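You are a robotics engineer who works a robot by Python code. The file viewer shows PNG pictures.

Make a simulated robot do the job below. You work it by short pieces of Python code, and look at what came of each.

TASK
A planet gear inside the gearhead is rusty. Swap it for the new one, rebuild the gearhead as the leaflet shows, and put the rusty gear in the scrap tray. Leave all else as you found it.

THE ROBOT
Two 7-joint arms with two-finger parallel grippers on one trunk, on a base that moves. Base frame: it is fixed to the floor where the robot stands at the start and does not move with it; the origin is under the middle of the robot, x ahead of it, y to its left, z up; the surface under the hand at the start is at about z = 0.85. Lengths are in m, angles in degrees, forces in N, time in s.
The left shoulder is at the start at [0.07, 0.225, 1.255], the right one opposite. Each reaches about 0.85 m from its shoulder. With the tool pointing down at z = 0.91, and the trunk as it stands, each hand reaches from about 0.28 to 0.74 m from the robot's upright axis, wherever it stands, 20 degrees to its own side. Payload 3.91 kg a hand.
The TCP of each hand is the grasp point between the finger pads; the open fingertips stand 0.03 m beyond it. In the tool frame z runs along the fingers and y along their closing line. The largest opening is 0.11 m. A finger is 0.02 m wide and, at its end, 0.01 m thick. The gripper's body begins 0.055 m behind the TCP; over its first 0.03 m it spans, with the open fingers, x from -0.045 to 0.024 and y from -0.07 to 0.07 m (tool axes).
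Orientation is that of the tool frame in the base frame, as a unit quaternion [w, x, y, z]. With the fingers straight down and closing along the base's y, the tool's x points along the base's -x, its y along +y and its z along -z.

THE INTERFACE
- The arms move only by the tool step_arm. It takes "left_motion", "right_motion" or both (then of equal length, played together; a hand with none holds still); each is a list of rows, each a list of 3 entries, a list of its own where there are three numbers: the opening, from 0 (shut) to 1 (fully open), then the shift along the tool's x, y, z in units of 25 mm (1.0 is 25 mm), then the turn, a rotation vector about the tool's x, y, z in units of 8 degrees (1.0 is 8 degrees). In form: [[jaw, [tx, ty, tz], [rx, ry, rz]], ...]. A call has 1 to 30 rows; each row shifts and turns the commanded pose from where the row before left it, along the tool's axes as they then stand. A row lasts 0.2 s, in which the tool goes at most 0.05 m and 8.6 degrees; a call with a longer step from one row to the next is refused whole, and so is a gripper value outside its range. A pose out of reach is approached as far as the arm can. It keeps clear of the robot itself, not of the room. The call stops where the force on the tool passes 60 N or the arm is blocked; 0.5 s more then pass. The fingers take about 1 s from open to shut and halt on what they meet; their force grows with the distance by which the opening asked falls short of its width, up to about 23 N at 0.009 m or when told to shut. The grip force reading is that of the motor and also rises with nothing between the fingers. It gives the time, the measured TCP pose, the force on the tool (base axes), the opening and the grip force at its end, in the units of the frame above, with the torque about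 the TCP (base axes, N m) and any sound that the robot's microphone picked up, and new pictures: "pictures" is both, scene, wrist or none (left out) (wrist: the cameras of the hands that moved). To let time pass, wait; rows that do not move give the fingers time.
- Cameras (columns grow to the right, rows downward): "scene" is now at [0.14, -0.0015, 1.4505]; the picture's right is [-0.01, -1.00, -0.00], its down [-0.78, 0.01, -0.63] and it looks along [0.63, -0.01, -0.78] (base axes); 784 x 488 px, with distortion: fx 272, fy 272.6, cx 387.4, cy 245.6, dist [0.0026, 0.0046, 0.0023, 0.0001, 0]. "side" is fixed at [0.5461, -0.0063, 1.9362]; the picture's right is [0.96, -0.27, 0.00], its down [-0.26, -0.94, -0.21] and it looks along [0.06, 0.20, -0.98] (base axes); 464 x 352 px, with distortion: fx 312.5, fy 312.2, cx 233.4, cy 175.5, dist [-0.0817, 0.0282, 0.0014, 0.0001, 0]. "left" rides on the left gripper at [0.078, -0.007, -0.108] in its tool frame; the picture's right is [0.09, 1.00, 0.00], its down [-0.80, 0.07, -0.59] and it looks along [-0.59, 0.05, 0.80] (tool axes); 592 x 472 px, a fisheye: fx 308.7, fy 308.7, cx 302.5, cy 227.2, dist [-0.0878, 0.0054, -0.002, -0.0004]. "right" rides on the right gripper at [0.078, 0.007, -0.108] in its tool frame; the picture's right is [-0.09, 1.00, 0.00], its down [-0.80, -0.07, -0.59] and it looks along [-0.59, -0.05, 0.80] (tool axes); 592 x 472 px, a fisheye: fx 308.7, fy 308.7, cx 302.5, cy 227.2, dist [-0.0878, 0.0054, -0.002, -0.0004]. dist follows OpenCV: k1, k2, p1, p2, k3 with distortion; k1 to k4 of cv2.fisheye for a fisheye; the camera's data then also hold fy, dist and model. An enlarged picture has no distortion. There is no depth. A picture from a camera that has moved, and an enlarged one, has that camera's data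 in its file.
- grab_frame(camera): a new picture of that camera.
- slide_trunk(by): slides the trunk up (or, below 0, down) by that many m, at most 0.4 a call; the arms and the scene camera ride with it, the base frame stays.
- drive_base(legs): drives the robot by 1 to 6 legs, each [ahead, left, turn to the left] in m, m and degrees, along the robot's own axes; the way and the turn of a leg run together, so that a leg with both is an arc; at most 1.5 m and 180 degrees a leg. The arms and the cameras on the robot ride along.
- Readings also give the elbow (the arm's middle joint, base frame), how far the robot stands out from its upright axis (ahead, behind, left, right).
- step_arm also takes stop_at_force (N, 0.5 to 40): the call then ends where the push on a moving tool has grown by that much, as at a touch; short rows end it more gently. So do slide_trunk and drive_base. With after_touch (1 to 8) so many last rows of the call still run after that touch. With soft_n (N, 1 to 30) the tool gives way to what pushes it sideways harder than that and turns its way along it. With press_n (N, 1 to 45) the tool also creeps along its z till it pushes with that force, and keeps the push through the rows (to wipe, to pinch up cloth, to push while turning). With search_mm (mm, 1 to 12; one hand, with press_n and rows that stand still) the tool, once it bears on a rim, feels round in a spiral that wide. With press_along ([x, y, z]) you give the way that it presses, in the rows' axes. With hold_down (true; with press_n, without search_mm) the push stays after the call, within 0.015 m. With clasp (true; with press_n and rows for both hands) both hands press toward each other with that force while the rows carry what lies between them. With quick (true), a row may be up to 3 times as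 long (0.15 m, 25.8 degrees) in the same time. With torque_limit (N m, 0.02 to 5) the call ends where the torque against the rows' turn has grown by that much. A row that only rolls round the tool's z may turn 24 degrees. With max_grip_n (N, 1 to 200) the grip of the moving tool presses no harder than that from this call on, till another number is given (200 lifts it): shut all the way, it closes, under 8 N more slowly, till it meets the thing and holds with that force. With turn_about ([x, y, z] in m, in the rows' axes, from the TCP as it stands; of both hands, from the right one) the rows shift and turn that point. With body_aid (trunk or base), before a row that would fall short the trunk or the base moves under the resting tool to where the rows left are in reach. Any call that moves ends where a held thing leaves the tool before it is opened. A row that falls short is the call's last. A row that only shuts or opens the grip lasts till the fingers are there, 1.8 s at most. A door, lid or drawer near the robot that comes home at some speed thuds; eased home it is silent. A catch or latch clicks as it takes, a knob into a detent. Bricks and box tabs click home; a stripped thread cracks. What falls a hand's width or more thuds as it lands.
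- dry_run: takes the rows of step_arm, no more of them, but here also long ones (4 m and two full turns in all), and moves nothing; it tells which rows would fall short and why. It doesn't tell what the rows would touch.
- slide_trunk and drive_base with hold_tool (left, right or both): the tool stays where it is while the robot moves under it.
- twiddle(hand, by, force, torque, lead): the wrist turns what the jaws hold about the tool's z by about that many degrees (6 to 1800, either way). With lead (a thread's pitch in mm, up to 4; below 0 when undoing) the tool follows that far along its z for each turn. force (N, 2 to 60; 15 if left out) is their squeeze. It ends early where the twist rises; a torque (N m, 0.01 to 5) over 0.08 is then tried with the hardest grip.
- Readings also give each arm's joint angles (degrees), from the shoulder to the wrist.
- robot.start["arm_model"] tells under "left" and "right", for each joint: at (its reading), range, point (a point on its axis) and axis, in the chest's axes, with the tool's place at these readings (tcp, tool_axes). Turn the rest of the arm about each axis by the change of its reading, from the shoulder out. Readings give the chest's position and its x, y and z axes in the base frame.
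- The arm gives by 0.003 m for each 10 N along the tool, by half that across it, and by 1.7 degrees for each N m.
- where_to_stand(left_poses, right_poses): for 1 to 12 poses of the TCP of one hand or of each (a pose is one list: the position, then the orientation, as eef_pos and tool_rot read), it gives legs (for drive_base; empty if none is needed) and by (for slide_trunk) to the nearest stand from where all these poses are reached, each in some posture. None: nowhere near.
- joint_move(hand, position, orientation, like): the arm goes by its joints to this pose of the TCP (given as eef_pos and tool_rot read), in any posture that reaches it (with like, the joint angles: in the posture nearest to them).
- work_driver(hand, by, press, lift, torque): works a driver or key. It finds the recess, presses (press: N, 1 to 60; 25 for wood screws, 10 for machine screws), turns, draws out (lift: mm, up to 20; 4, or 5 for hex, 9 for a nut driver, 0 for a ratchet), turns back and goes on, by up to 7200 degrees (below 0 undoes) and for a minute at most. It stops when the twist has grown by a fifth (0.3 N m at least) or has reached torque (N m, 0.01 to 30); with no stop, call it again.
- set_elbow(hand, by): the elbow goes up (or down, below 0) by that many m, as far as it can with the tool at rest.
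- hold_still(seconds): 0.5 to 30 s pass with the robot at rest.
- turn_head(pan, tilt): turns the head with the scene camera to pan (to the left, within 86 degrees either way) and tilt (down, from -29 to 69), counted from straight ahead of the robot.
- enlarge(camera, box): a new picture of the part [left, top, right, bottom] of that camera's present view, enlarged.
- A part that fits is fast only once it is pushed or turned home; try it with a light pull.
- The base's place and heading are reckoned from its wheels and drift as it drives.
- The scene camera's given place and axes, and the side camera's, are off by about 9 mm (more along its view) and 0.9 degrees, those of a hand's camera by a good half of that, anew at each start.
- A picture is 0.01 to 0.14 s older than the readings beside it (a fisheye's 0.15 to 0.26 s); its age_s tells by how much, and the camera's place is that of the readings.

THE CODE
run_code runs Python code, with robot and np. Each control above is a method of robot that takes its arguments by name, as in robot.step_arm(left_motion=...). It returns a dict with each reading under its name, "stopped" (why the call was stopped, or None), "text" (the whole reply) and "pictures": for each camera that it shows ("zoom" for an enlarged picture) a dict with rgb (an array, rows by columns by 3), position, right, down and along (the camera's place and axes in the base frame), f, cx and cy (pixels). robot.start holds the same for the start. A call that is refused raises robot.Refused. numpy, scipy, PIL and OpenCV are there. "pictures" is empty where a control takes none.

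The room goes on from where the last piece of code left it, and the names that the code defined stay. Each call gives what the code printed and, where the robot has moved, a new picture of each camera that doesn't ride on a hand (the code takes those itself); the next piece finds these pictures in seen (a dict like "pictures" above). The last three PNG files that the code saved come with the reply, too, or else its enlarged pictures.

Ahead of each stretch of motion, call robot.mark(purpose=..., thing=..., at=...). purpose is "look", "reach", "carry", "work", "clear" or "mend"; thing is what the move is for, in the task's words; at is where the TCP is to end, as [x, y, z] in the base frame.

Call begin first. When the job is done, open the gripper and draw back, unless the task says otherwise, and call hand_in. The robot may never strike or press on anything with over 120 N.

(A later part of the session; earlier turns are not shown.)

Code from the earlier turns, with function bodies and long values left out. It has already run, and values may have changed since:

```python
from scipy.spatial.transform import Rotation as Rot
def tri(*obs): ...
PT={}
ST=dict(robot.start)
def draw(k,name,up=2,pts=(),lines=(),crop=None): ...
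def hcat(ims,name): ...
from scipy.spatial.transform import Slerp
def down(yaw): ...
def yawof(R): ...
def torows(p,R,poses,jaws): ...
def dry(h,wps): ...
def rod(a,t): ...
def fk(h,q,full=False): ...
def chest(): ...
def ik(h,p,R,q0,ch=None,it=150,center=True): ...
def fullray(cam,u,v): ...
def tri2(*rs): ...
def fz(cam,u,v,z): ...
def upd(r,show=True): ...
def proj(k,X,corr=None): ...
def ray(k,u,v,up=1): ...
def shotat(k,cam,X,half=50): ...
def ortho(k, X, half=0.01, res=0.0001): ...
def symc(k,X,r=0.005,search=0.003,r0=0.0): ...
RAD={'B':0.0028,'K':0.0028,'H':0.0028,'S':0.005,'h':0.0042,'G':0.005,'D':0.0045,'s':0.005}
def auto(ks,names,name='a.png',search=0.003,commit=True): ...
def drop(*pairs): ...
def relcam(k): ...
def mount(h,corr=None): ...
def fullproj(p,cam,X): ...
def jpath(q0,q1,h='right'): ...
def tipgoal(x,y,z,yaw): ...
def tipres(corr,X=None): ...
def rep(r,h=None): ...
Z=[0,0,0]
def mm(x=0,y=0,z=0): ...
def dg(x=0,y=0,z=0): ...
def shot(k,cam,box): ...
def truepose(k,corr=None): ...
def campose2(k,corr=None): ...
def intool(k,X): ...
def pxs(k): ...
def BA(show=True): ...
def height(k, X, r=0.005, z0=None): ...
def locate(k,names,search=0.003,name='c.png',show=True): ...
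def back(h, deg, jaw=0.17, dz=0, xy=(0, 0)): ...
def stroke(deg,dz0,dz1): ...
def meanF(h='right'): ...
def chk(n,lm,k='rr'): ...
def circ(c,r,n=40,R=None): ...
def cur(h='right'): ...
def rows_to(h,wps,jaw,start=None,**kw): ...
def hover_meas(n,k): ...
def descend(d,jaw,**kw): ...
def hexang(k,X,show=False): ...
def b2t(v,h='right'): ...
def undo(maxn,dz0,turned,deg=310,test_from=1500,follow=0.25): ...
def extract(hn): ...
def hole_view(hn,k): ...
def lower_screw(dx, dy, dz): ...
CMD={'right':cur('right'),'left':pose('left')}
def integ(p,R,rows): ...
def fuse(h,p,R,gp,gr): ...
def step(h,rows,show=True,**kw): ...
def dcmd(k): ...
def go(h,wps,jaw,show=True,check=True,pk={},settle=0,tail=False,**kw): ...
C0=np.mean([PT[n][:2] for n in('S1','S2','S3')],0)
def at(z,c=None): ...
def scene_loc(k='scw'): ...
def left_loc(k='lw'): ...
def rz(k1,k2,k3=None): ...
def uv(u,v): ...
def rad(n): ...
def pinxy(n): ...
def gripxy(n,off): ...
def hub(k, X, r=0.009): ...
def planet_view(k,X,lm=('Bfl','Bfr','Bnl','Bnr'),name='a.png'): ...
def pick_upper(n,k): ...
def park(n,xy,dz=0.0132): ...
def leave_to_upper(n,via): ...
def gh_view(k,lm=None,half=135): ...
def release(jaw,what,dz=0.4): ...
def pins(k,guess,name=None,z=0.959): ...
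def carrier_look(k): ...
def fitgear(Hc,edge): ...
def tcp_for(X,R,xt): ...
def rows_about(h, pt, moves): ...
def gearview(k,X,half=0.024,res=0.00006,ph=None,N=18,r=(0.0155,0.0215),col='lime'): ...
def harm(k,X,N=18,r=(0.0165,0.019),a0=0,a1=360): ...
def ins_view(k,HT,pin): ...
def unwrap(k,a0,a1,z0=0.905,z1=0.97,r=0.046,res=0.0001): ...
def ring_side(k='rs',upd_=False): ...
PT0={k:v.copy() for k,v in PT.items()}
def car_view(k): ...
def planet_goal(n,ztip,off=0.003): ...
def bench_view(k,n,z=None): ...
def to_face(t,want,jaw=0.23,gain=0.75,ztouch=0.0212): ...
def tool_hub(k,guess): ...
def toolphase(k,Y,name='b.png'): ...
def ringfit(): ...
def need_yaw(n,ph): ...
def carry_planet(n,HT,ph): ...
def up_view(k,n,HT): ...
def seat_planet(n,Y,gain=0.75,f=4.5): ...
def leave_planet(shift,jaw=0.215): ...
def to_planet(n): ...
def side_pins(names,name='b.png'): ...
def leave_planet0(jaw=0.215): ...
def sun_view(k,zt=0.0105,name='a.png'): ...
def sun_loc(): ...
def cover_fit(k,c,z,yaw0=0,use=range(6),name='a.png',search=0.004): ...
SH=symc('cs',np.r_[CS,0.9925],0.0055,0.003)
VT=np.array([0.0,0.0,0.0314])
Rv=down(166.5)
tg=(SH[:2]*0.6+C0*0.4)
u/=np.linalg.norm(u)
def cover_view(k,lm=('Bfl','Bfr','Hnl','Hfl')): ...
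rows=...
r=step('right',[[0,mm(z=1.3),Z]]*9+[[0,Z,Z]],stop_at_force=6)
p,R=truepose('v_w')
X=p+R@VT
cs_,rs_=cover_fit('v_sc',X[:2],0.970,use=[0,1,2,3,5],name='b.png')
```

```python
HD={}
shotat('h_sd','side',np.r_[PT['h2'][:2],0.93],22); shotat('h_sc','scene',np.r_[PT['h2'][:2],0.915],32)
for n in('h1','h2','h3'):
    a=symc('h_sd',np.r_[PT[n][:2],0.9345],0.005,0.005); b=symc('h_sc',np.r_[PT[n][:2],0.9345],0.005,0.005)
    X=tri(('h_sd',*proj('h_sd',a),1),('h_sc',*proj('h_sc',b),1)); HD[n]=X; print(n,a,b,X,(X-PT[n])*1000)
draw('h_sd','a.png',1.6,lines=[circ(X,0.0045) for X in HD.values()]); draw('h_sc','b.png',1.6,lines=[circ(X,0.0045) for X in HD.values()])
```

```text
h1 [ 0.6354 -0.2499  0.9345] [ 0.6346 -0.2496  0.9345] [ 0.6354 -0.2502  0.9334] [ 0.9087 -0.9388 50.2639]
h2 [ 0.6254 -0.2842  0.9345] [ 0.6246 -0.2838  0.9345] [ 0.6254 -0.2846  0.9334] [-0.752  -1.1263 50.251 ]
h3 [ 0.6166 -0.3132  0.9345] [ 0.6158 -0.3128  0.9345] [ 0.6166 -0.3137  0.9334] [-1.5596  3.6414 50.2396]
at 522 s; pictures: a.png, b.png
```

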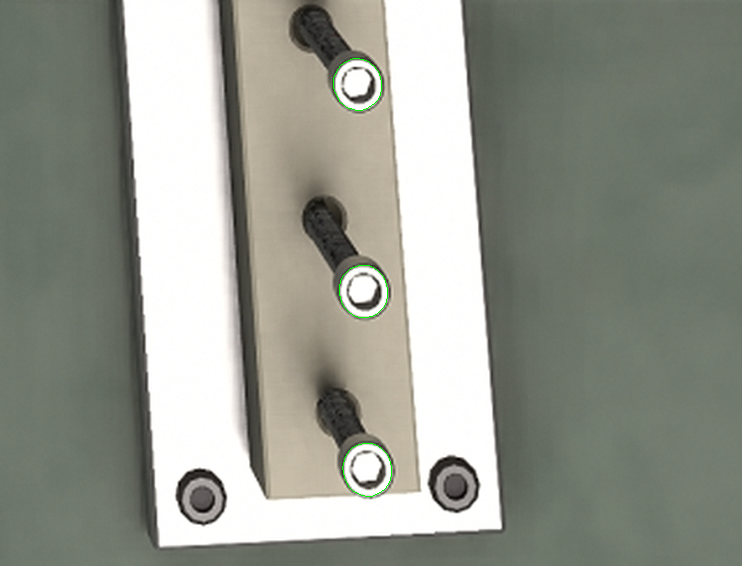

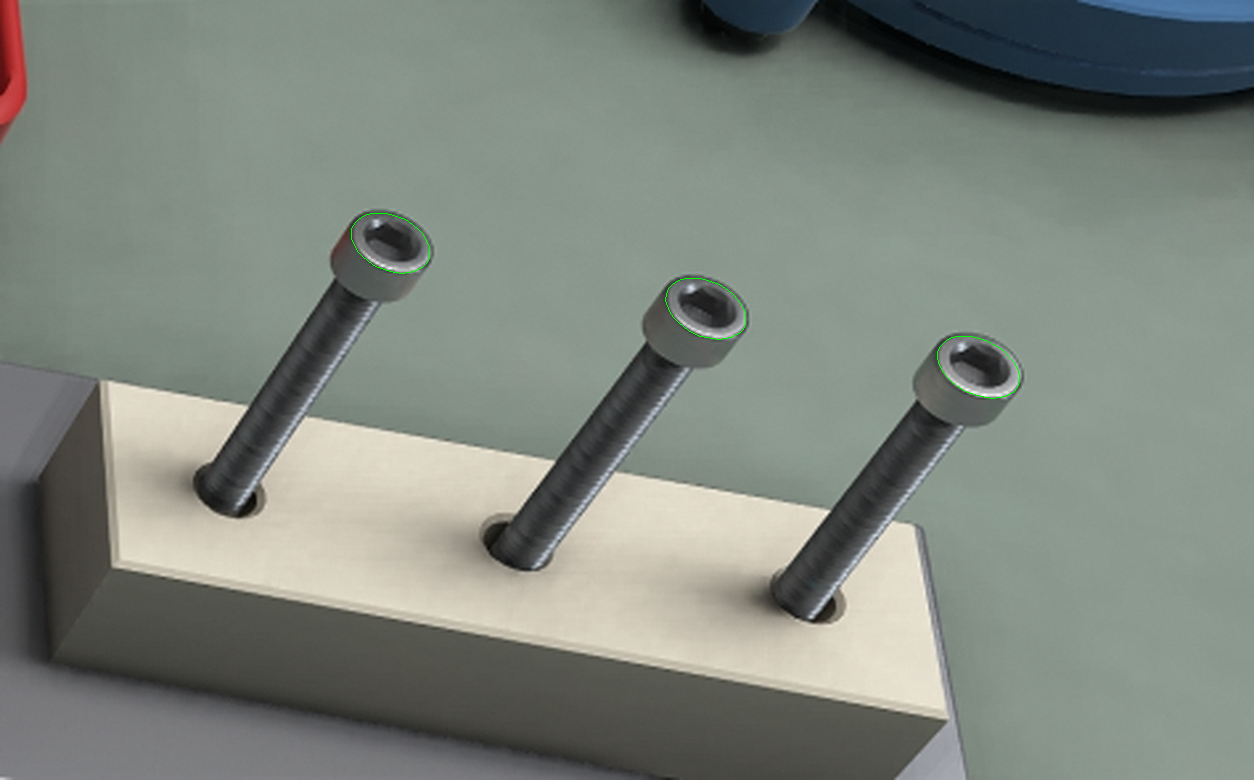

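```python
p,R=CMD['right']; robot.mark(purpose='clear',thing='cover',at=[p[0],p[1],1.045])
step('right',[[0,mm(z=0.9),Z],[0.46,Z,Z],[0.46,mm(z=-2),Z]],show=False)
RH=down(256.4)
def to_head(n,jaw0,pre=(),ztip=0.9268):
    p,R=CMD['right']; H=HD[n]; robot.mark(purpose='reach',thing='cover screw',at=[H[0],H[1],ztip+0.03])
    return go('right',list(pre)+[(np.r_[H[:2]+[-0.003,0.012],1.03],RH),(np.r_[H[:2],0.985],RH),tipgoal(H[0],H[1],ztip,256.4)],([0,0.3,0.7,1],[jaw0,jaw0,0.24,0.24]),tail=True,settle=2)
p,R=CMD['right']
r=to_head('h1',0.46,pre=[(np.r_[p[:2],1.06],R)])
def head_view(k,X,name='a.png'):
    shotat(k,'right',X-[0,0,0.01],60); Y=symc(k,X,0.005,0.0045); t=intool(k,Y); print('head in tool',t*1000,'reading error',(X-Y)*1000)
    draw(k,name,1.4,lines=[circ(Y,0.0045)]); return t
t=head_view('hz',HD['h1'])
shotat('cs','side',at(0.97),30); cs_,rs_=cover_fit('cs',C0,0.970,name=None,search=0.002); print((cs_-C0)*1000)
HS={}
for n in('S1','S2','S3'):
    HS[n]=symc('cs',np.r_[PT0[n][:2],0.970],0.005,0.002,r0=0.0035); print(n,(HS[n]-PT0[n])[:2]*1000)
gearview('cs',at(0.970),0.068,0.00012).save('b.png')
```

```text
t=528.8 right tip [ 0.6363 -0.2495  0.9238] yaw -103.6 z [-0.0049  0.0063 -1.    ] gap 0.0266 gf 0.1 F [-0.7, 0.2, 0.7] T [-0.02, 0.01, 0.0] q [ 108   48 -125   86  -70   14 -130]
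  > left_mean force: [-0.01, -0.23, 0.01]
  > right_mean force: [0.16, -0.33, 0.19]
   cmd tip [ 0.6355 -0.2501  0.9266] z [-0.0006  0.0008 -1.    ] yaw -103.6
head in tool [-1.6363 -0.6388 20.3974] reading error [0.15 0.8  0.  ]
cover centre [0.5577 0.0253] rot 0.14 scale 0.9990 res [0.1 0.2 0.2 0.2 0.3 0.4]
[ 0.4    -0.0833]
S1 [ 0.35 -0.1 ]
S2 [0.75 0.1 ]
S3 [0.65 0.  ]
at 529 s; pictures: scene, side, a.png, b.png
```

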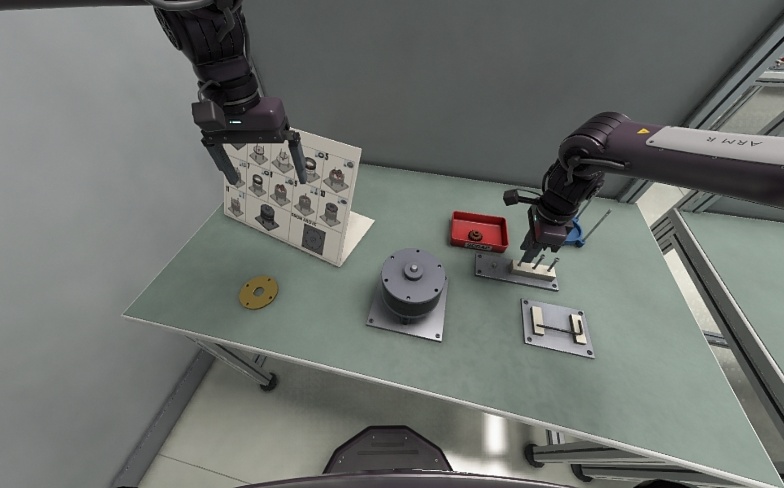

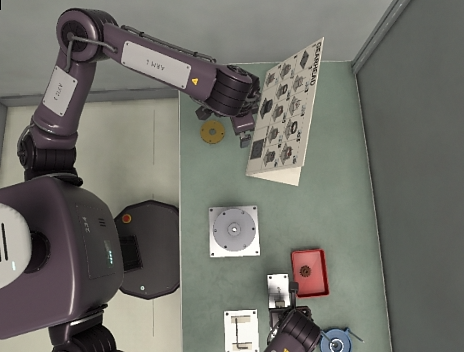

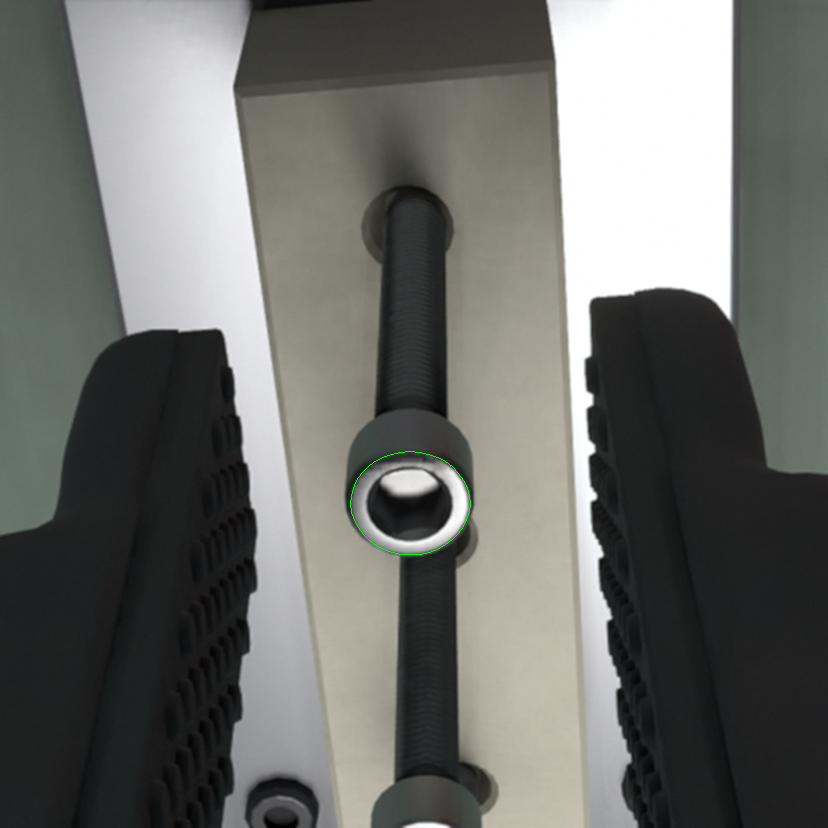

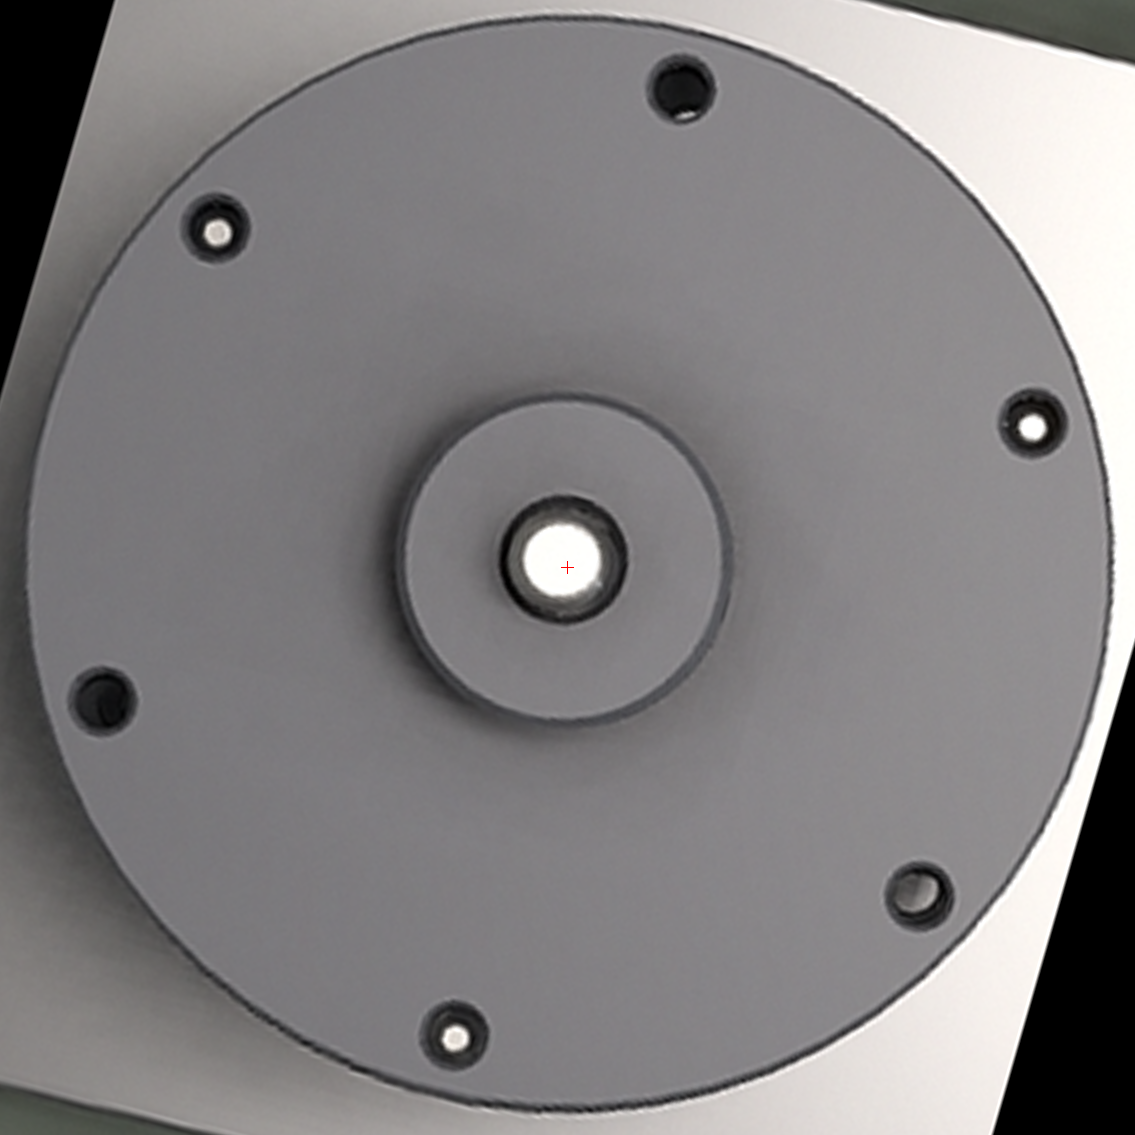

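```python
def hold_loc(k='hw'):
    shotat(k,'right',[0.64,-0.22,0.87],125); locate(k,['Hnl','Hfl','Hnr','Hfr','Bfr'],name=None); dcmd(k)
hold_loc(); t=head_view('hz',HD['h1'])
p,R=truepose('hw'); c,C=CMD['right']; print(C.T@(HD['h1']-c)*1000)
```

```text
locate hw corr [-0.5  0.8  0.2] [0.04 0.02 0.02] Hnl:0.4 Hfl:0.2 Hfr:10.6 tip [ 0.6357 -0.2487  0.924 ] z [-0.0053  0.007  -1.    ]
true-cmd (tip) mm [ 0.2  1.5 -2.6] rot [ 0.36  0.27 -0.02]
head in tool [-1.7704 -0.6409 20.5566] reading error [0.7 0.1 0. ]
[-0.0715 -0.0474 23.1608]
at 529 s; pictures: a.png
```

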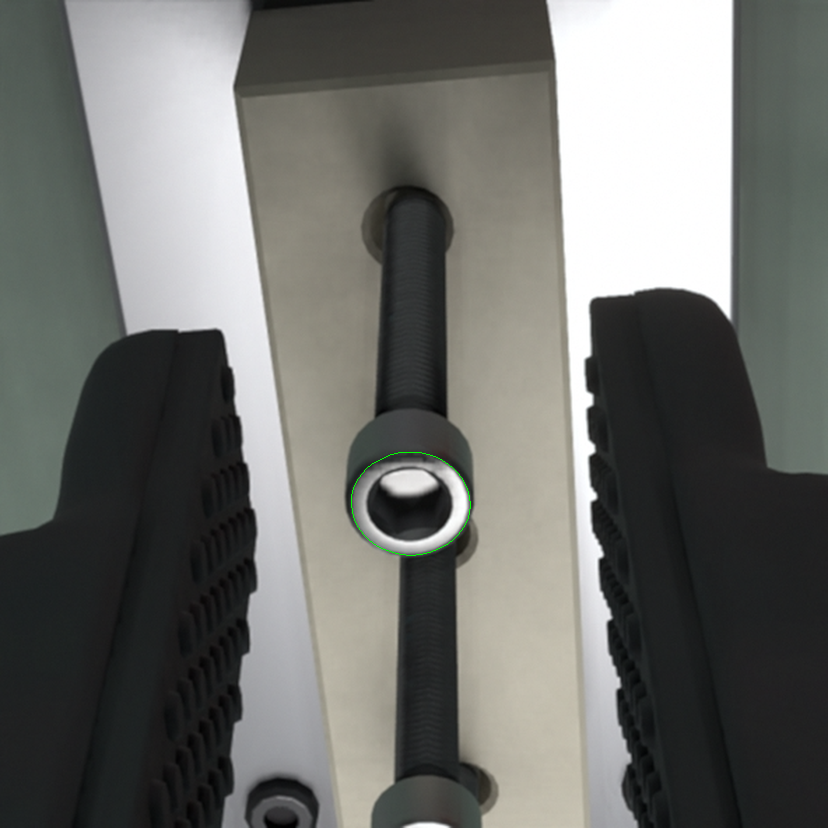

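```python
r=step('right',[[0.19,mm(-0.8,-0.4,-1.0),Z],[0.15,Z,Z],[0,Z,Z],[0,Z,Z]])
hold_loc(); t=head_view('hz',HD['h1'])
```

```text
t=530.0 right tip [ 0.6362 -0.2506  0.9242] yaw -103.6 z [-0.0078  0.0066 -0.9999] gap 0.0089 gf 22.9 F [0.1, 0.5, 0.2] T [0.04, -0.01, -0.01] q [ 108   48 -125   86  -70   14 -130]
  > left_mean force: [0.01, 0.19, 0.21]
  > right_mean force: [-0.01, -0.25, -0.12]
   cmd tip [ 0.635  -0.2508  0.9273] z [-0.0015  0.0015 -1.    ] yaw -103.6
locate hw corr [-0.3  1.7  1.3] [0.03 0.02 0.05] Hnl:0.7 Hfl:0.8 Hnr:5.1 Hfr:0.6 tip [ 0.6358 -0.2488  0.9255] z [-0.008   0.0071 -0.9999]
true-cmd (tip) mm [ 0.8  2.  -1.7] rot [0.32 0.38 0.01]
head in tool [-1.7005 -0.1508 22.1373] reading error [0.1 0.3 0. ]
at 530 s; pictures: scene, side, a.png
```

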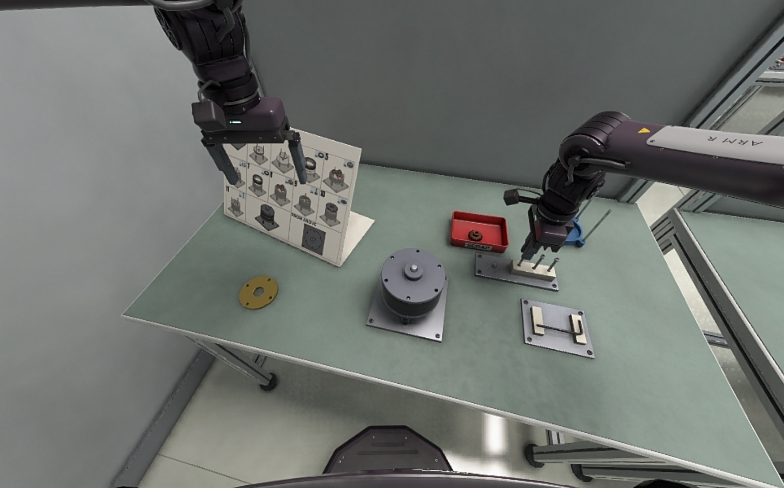

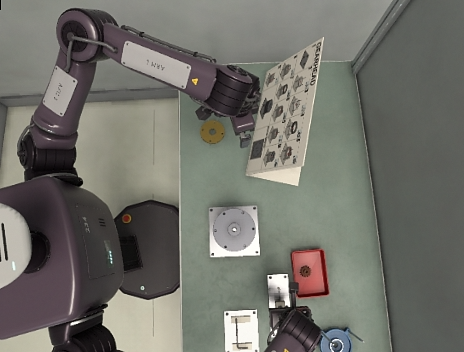

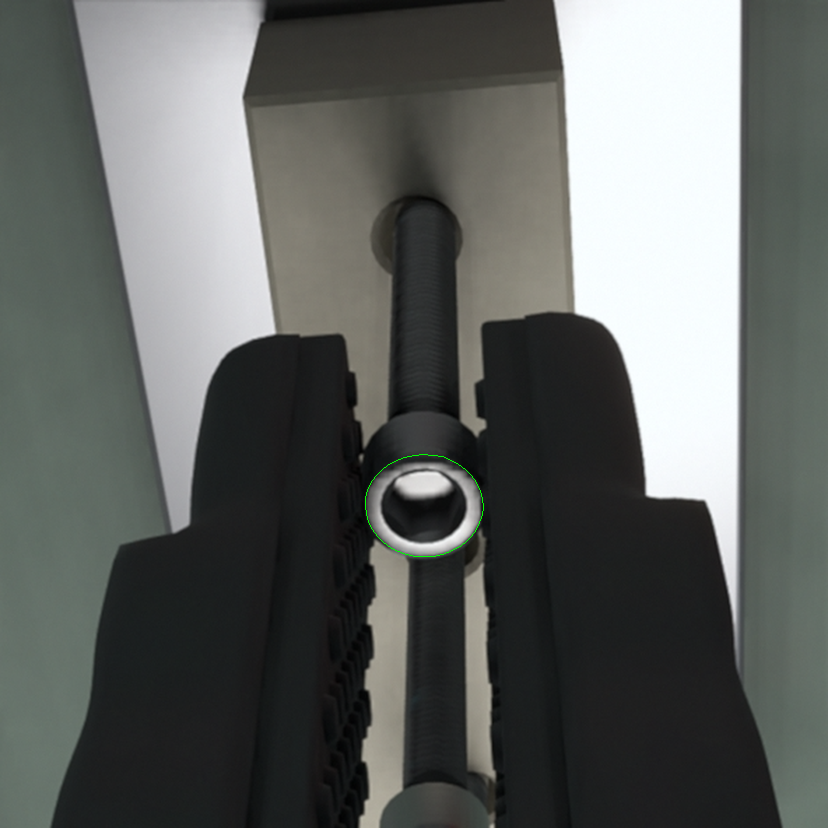

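```python
for n in('S1','S2','S3'): HS[n]=np.r_[HS[n][:2]-[0.0001,0],0.970]
def carry_screw(sn,TIP,yaw,zc):
    Rn=down(yaw); q=tcp_for(HS[sn]+[0,0,0.0055],Rn,TIP); robot.mark(purpose='carry',thing='cover screw',at=[q[0],q[1],1.004])
    r=step('right',[[0,mm(z=-a),Z] for a in (2,5,9,12)],show=False); print(r['stopped'],ST['right_ft_force'])
    p,R=CMD['right']; u=(q-p)[:2]; L=np.linalg.norm(u); u/=L; Rm=Slerp([0,1],Rot.from_matrix([R,Rn]))(0.35).as_matrix()
    return go('right',[(np.r_[p[:2],p[2]+0.03],R),(np.r_[p[:2]+0.3*L*u,zc+0.03],Rm),(np.r_[q[:2]-0.004*u,zc+0.03],Rn),(q,Rn)],0,pk=dict(v=0.035,blend=0.025),tail=True,settle=2)
TIP=np.array([-0.0008,0,0.096])
r=carry_screw('S1',TIP,318,1.08)
def tip_view(k,sn,TIP):
    shotat(k+'w','right',np.r_[0.5*(HS[sn][:2]+C0),0.92],140); locate(k+'w',['Bnl','Bnr','Bfl','Bfr']+CH,name='c.png'); dcmd(k+'w')
    p,R=truepose(k+'w'); X=p+R@TIP; shotat(k+'r','right',X,40); shotat(k+'s','scene',X+[0,0,0.012],22); scene_loc(); shotat(k+'l','left',X+[0,0,0.01],40); left_loc()
    Ls=[circ(X,0.003),circ(HS[sn],0.0043)]
    hcat([draw(k+'r',None,1.3,lines=Ls),draw(k+'l',None,1.3,lines=Ls)],'a.png'); draw(k+'s','b.png',1.3,lines=Ls)
    print('model tip - hole',(X-HS[sn])*1000); return X
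for i,n in enumerate(('S1','S2','S3')): PT['Q%d'%(i+1)]=HS[n].copy()
RAD['Q']=0.005; CH=['Q1','Q2','Q3']
X=tip_view('t','S1',TIP)
```

```text
None [-0.5, 0.7, 0.3]
t=536.4 right tip [0.5416 0.0817 1.0423] yaw -41.8 z [-0.0077 -0.0035 -1.    ] gap 0.0089 gf 23.5 F [0.6, 0.4, 0.9] T [0.01, -0.02, -0.07] q [ 125   10 -114  102  -66   30 -138]
  > left_mean force: [-0.15, -0.03, 0.07]
  > right_mean force: [-0.1, 0.09, -0.27]
   cmd tip [0.5406 0.0818 1.0416] z [-0.0009 -0.0004 -1.    ] yaw -42.0
locate tw corr [ 0.4  0.4 -0.3] [ 0.06 -0.02  0.01] Bnl:0.2 Bnr:0.9 Bfl:1.1 Bfr:2.9 Q1:5.0 Q2:0.2 Q3:0.4 tip [0.542  0.0822 1.042 ] z [-0.0074 -0.0025 -1.    ]
true-cmd (tip) mm [1.3 0.4 0.4] rot [-0.12  0.37  0.15]
locate scw corr [-0.2  0.1 -0.1] [-0.01  0.04  0.04] Bnl:0.4 Bnr:0.3 Hnl:0.1 Hfl:0.3 Hnr:0.1 Kfl:0.2
locate lw corr [-0.4 -0.2  0.2] [-0.07  0.07 -0.04] Bnl:0.3 Bnr:0.4 Bfl:0.1 Hnl:0.5 Hfl:0.4 Kfl:7.0 tip [0.6413 0.2872 1.1412] z [-0.0052 -0.0012 -1.    ]
model tip - hole [0.9203 0.2303 5.9737]
at 536 s; pictures: scene, side, c.png, a.png, b.png
```

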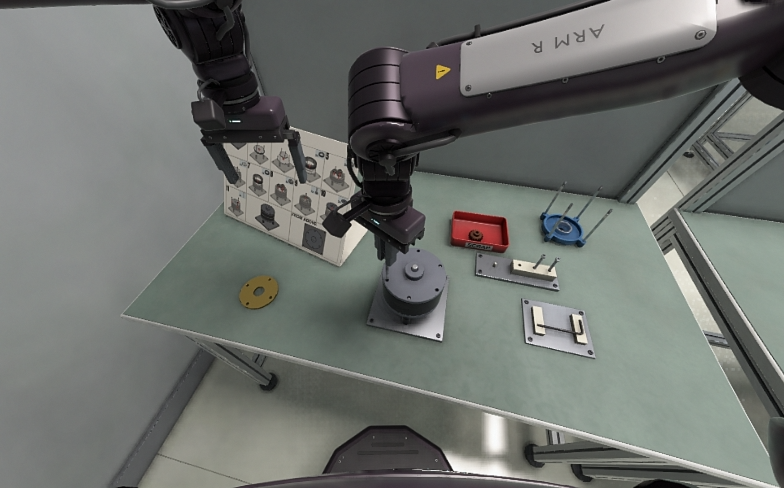

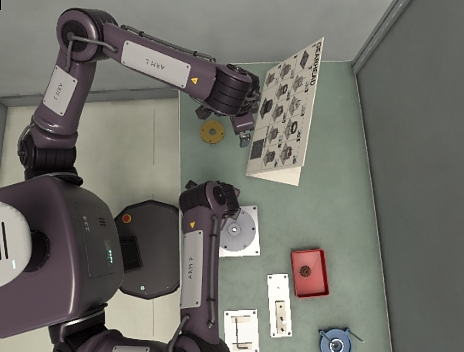

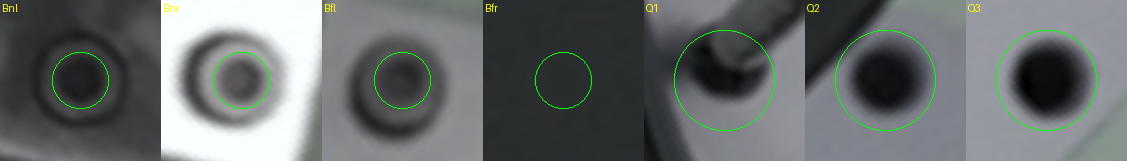

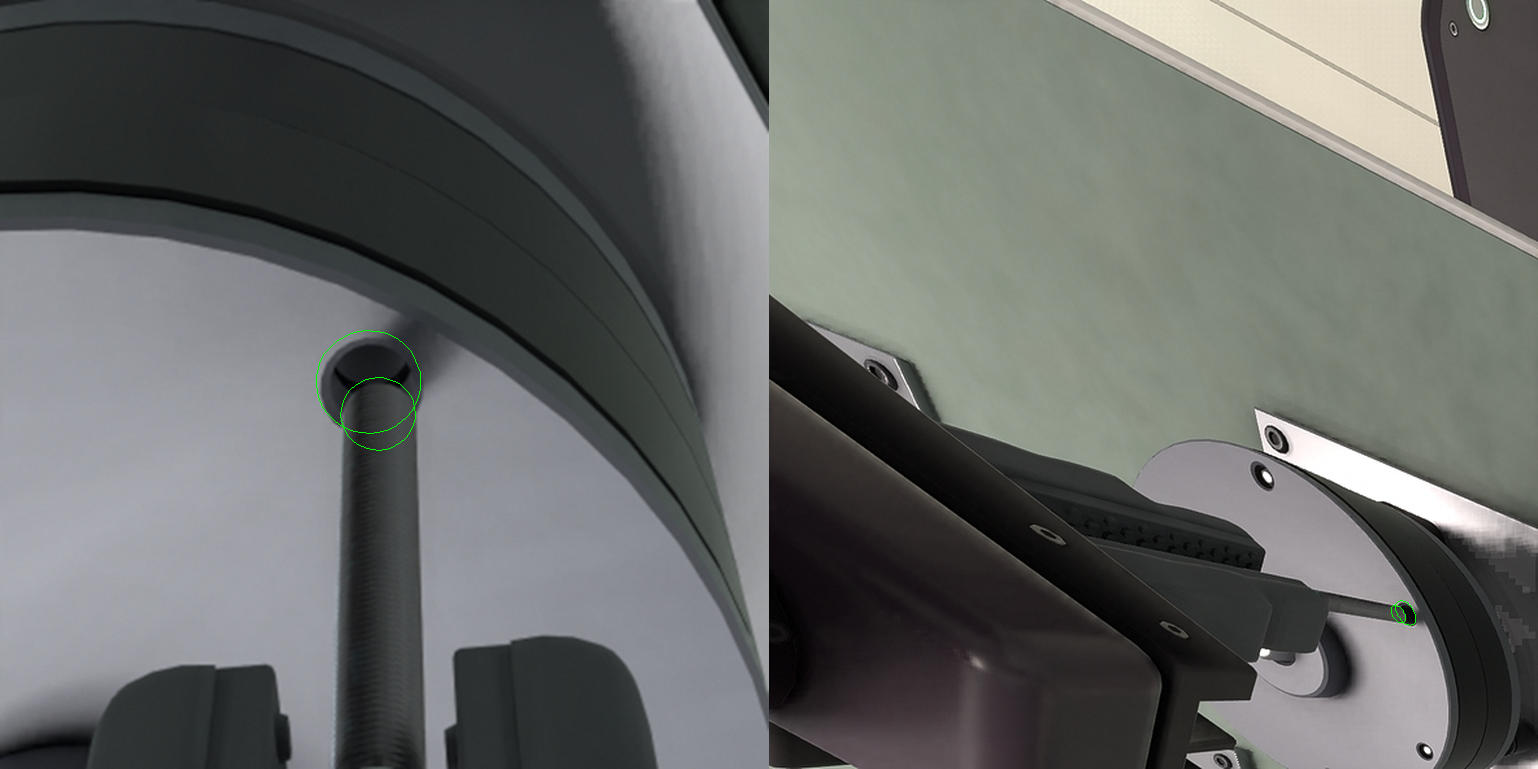

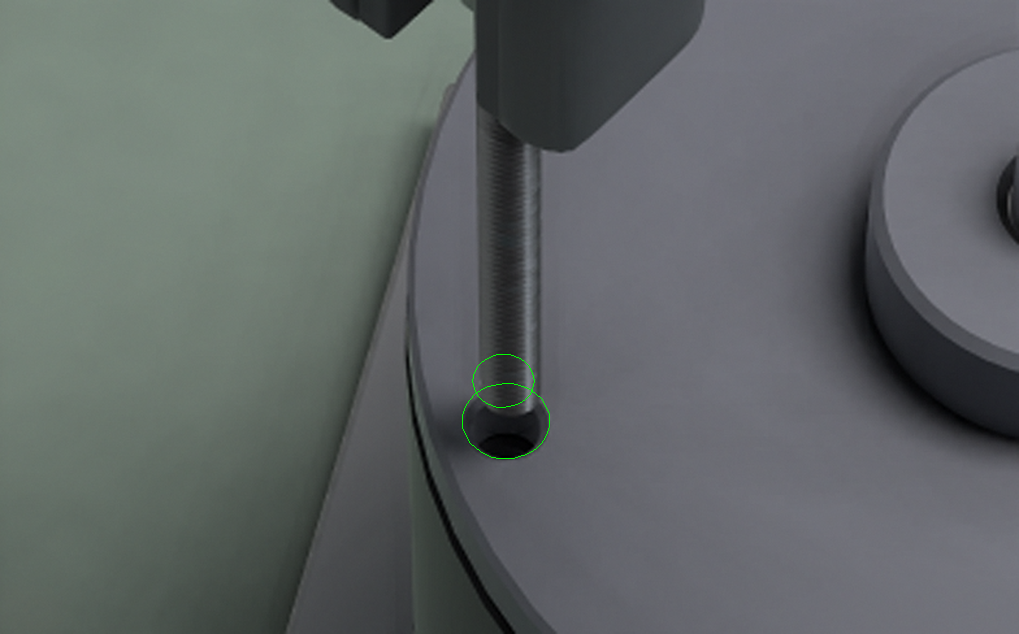

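```python
TIP=np.array([-0.0017,-0.0001,0.0982])
def feed(dbase,h,f=4,depth=64.5):
    p,R=CMD['right']; d=R.T@np.r_[dbase,0]
    rows=[[0,mm(d[0]*.6,d[1]*.6,0.5),Z],[0,mm(d[0]*.4,d[1]*.4,1.0),Z]]+[[0,mm(z=1.5),Z]]*4
    rest=h+depth-7.5-3; k=int(np.ceil(rest/4.6)); rows+=[[0,mm(z=rest/k),Z]]*k+[[0,mm(z=1.4),Z]]*5+[[0,Z,Z]]
    return step('right',rows,stop_at_force=f)
r=feed([-1.1,0.4],3.8)
def screw_state(k,sn):
    shotat(k+'w','right',np.r_[0.5*(HS[sn][:2]+C0),0.93],140); locate(k+'w',['Bnl','Bnr','Bfl','Bfr']+[q for q in CH if q[1]!=sn[1]],name=None); dcmd(k+'w')
    p,R=truepose(k+'w'); print('axis at tip - hole',((p+R@[0,0,0.03])[:2]-HS[sn][:2])*1000)
    shotat(k+'r','right',p+R@[0,0,0.03],45); shotat(k+'s','scene',HS[sn]+[0,0,0.012],22)
    hcat([draw(k+'r',None,1.3,lines=[circ(HS[sn],0.0043)]),draw(k+'s',None,1.1)],'a.png')
screw_state('t','S1')
```

```text
t=538.3 right tip [0.5404 0.0819 1.0358] yaw -41.8 z [-0.0077 -0.0035 -1.    ] gap 0.0089 gf 22.8 F [-0.6, 0.0, 0.0] T [-0.04, 0.0, -0.02] q [ 124   10 -114  102  -66   30 -137]
  > stopped in row 7 (right hand): the force on the tool changed by as much as was asked; the commanded pose now lies on the row's line, as far along as the tool got
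   cmd tip [0.5395 0.0822 1.0358] z [-0.0009 -0.0004 -1.    ] yaw -42.0
locate tw corr [-0.5  0.4  0.9] [ 0.04  0.05 -0.  ] Bnl:0.5 Bnr:0.7 Bfl:0.6 Bfr:4.8 Q2:1.2 Q3:0.5 tip [0.5398 0.0823 1.0367] z [-0.0085 -0.0027 -1.    ]
true-cmd (tip) mm [0.3 0.1 0.9] rot [-0.13  0.44  0.14]
axis at tip - hole [-1.3197  1.052 ]
at 538 s; pictures: scene, side, a.png
```

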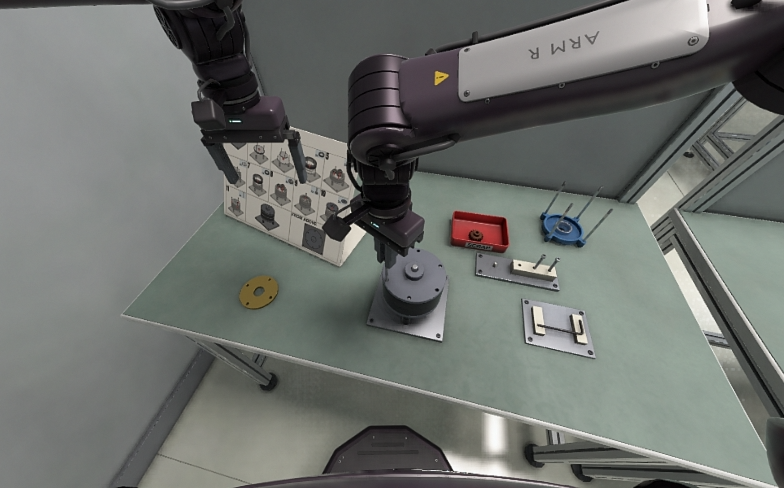

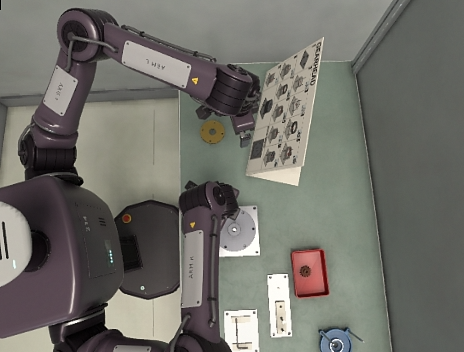

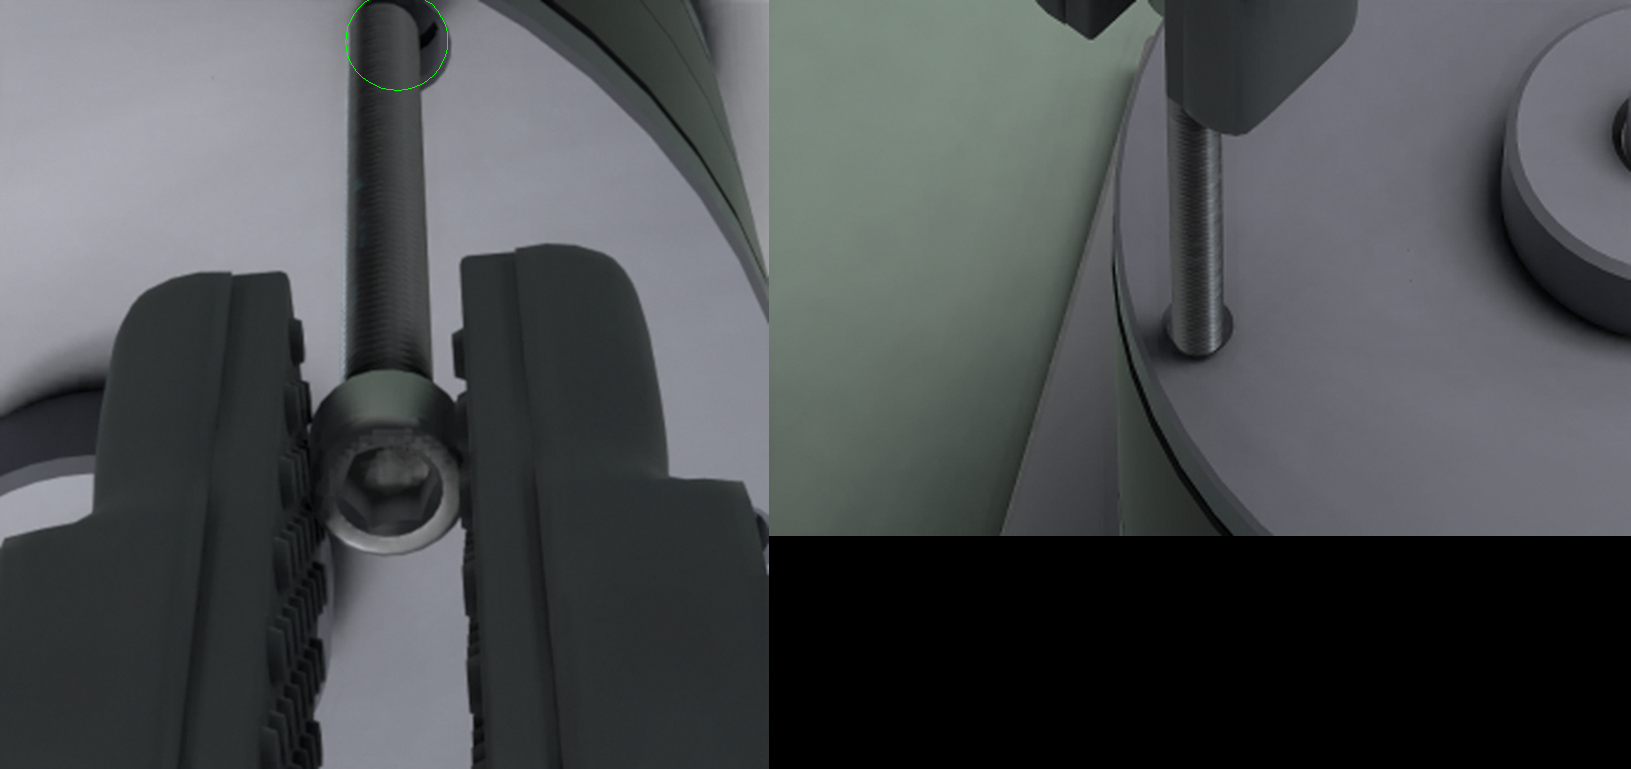

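```python
p,R=truepose('tw'); X=p+R@TIP
shotat('tr','right',X,25); shotat('ts','scene',X,12); scene_loc(); shotat('tl','left',X,25); left_loc()
Ls=[circ(X,0.003),circ(HS['S1'],0.0043),[X+[0,0,0.0],X-R[:,2]*0.03]]
hcat([draw('tr',None,1.1,lines=Ls),draw('ts',None,1.1,lines=Ls)],'a.png'); draw('tl','b.png',1.6,lines=Ls); print((X-HS['S1'])*1000)
```

```text
locate scw corr [-0.2  0.  -0.1] [-0.01  0.04  0.05] Bnl:0.4 Bnr:0.2 Hnl:0.3 Hfl:0.2 Hnr:0.1 Kfl:0.1
locate lw corr [-0.4 -0.2  0.2] [-0.05  0.06 -0.04] Bnl:0.3 Bnr:0.3 Bfl:0.3 Hnl:2.7 Hfl:0.5 Kfl:15.1 tip [0.6416 0.2872 1.141 ] z [-0.0051 -0.0009 -1.    ]
[-0.702  -0.3405 -1.504 ]
at 538 s; pictures: a.png, b.png
```

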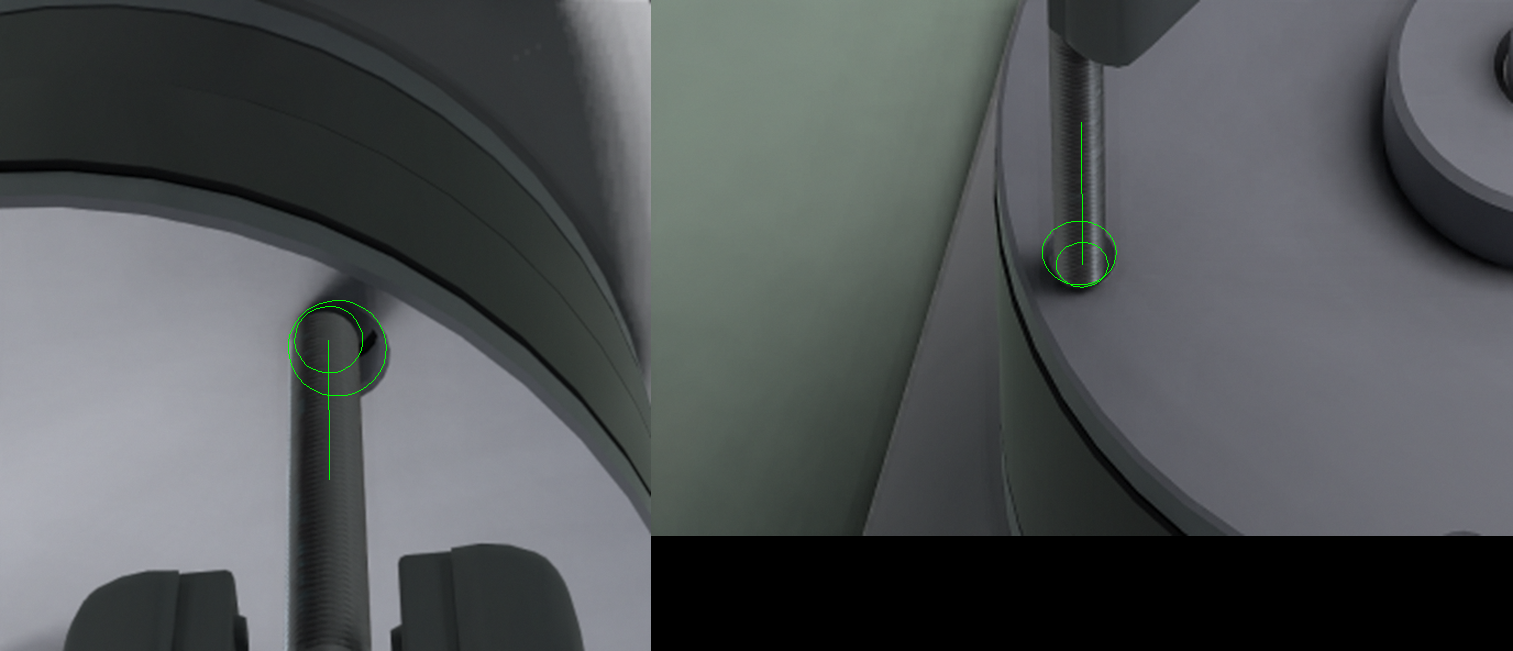

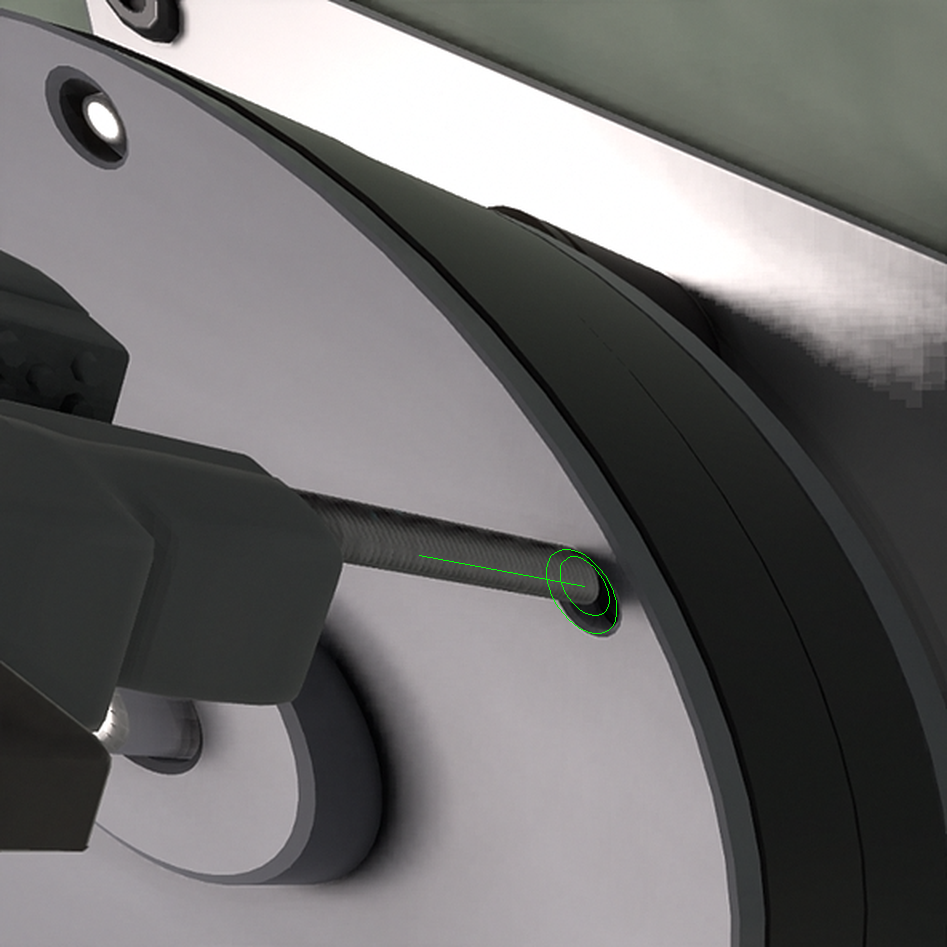

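```python
HEAD=np.array([-0.0018,-0.00015,0.0221])
p,R=truepose('tw'); CMD['right']=(p,R)
mv=[(0,[0.0001,0,0.0004],[0,-0.6,0]),(0,[0,0,0],[0,-0.6,0]),(0,[0,0,-0.0005],Z)]+[(0,[0,0,-0.0013],Z)]*4+[(0,[0,0,-0.0046],Z)]*12+[(0,[0,0,-0.0014],Z)]*6+[(0,Z,Z)]
r=step('right',rows_about('right',HEAD,mv),stop_at_force=4.5)
screw_state('t','S1')
```

```text
t=543.7 right tip [0.5407 0.0828 0.9711] yaw -41.8 z [ 0.0215  0.0003 -0.9998] gap 0.0086 gf 22.9 F [-0.4, 1.1, -0.6] T [0.01, -0.01, 0.0] q [ 117    9 -118  103  -61   20 -135]
  > stopped in row 24 (right hand): the force on the tool changed by as much as was asked; the commanded pose now lies on the row's line, as far along as the tool got
   cmd tip [0.5401 0.0823 0.9711] z [ 0.0124 -0.0027 -0.9999] yaw -41.8
locate tw corr [-0.7 -0.3  0.9] [ 0.    0.13 -0.01] Bnl:0.0 Bnr:0.6 Bfl:1.1 Bfr:9.7 Q2:7.1 Q3:1.6 tip [0.5399 0.0825 0.972 ] z [ 0.0192  0.0003 -0.9998]
true-cmd (tip) mm [-0.1  0.2  0.9] rot [ 0.17 -0.39 -0.01]
axis at tip - hole [-1.1949  1.2507]
at 544 s; pictures: scene, side, a.png
```

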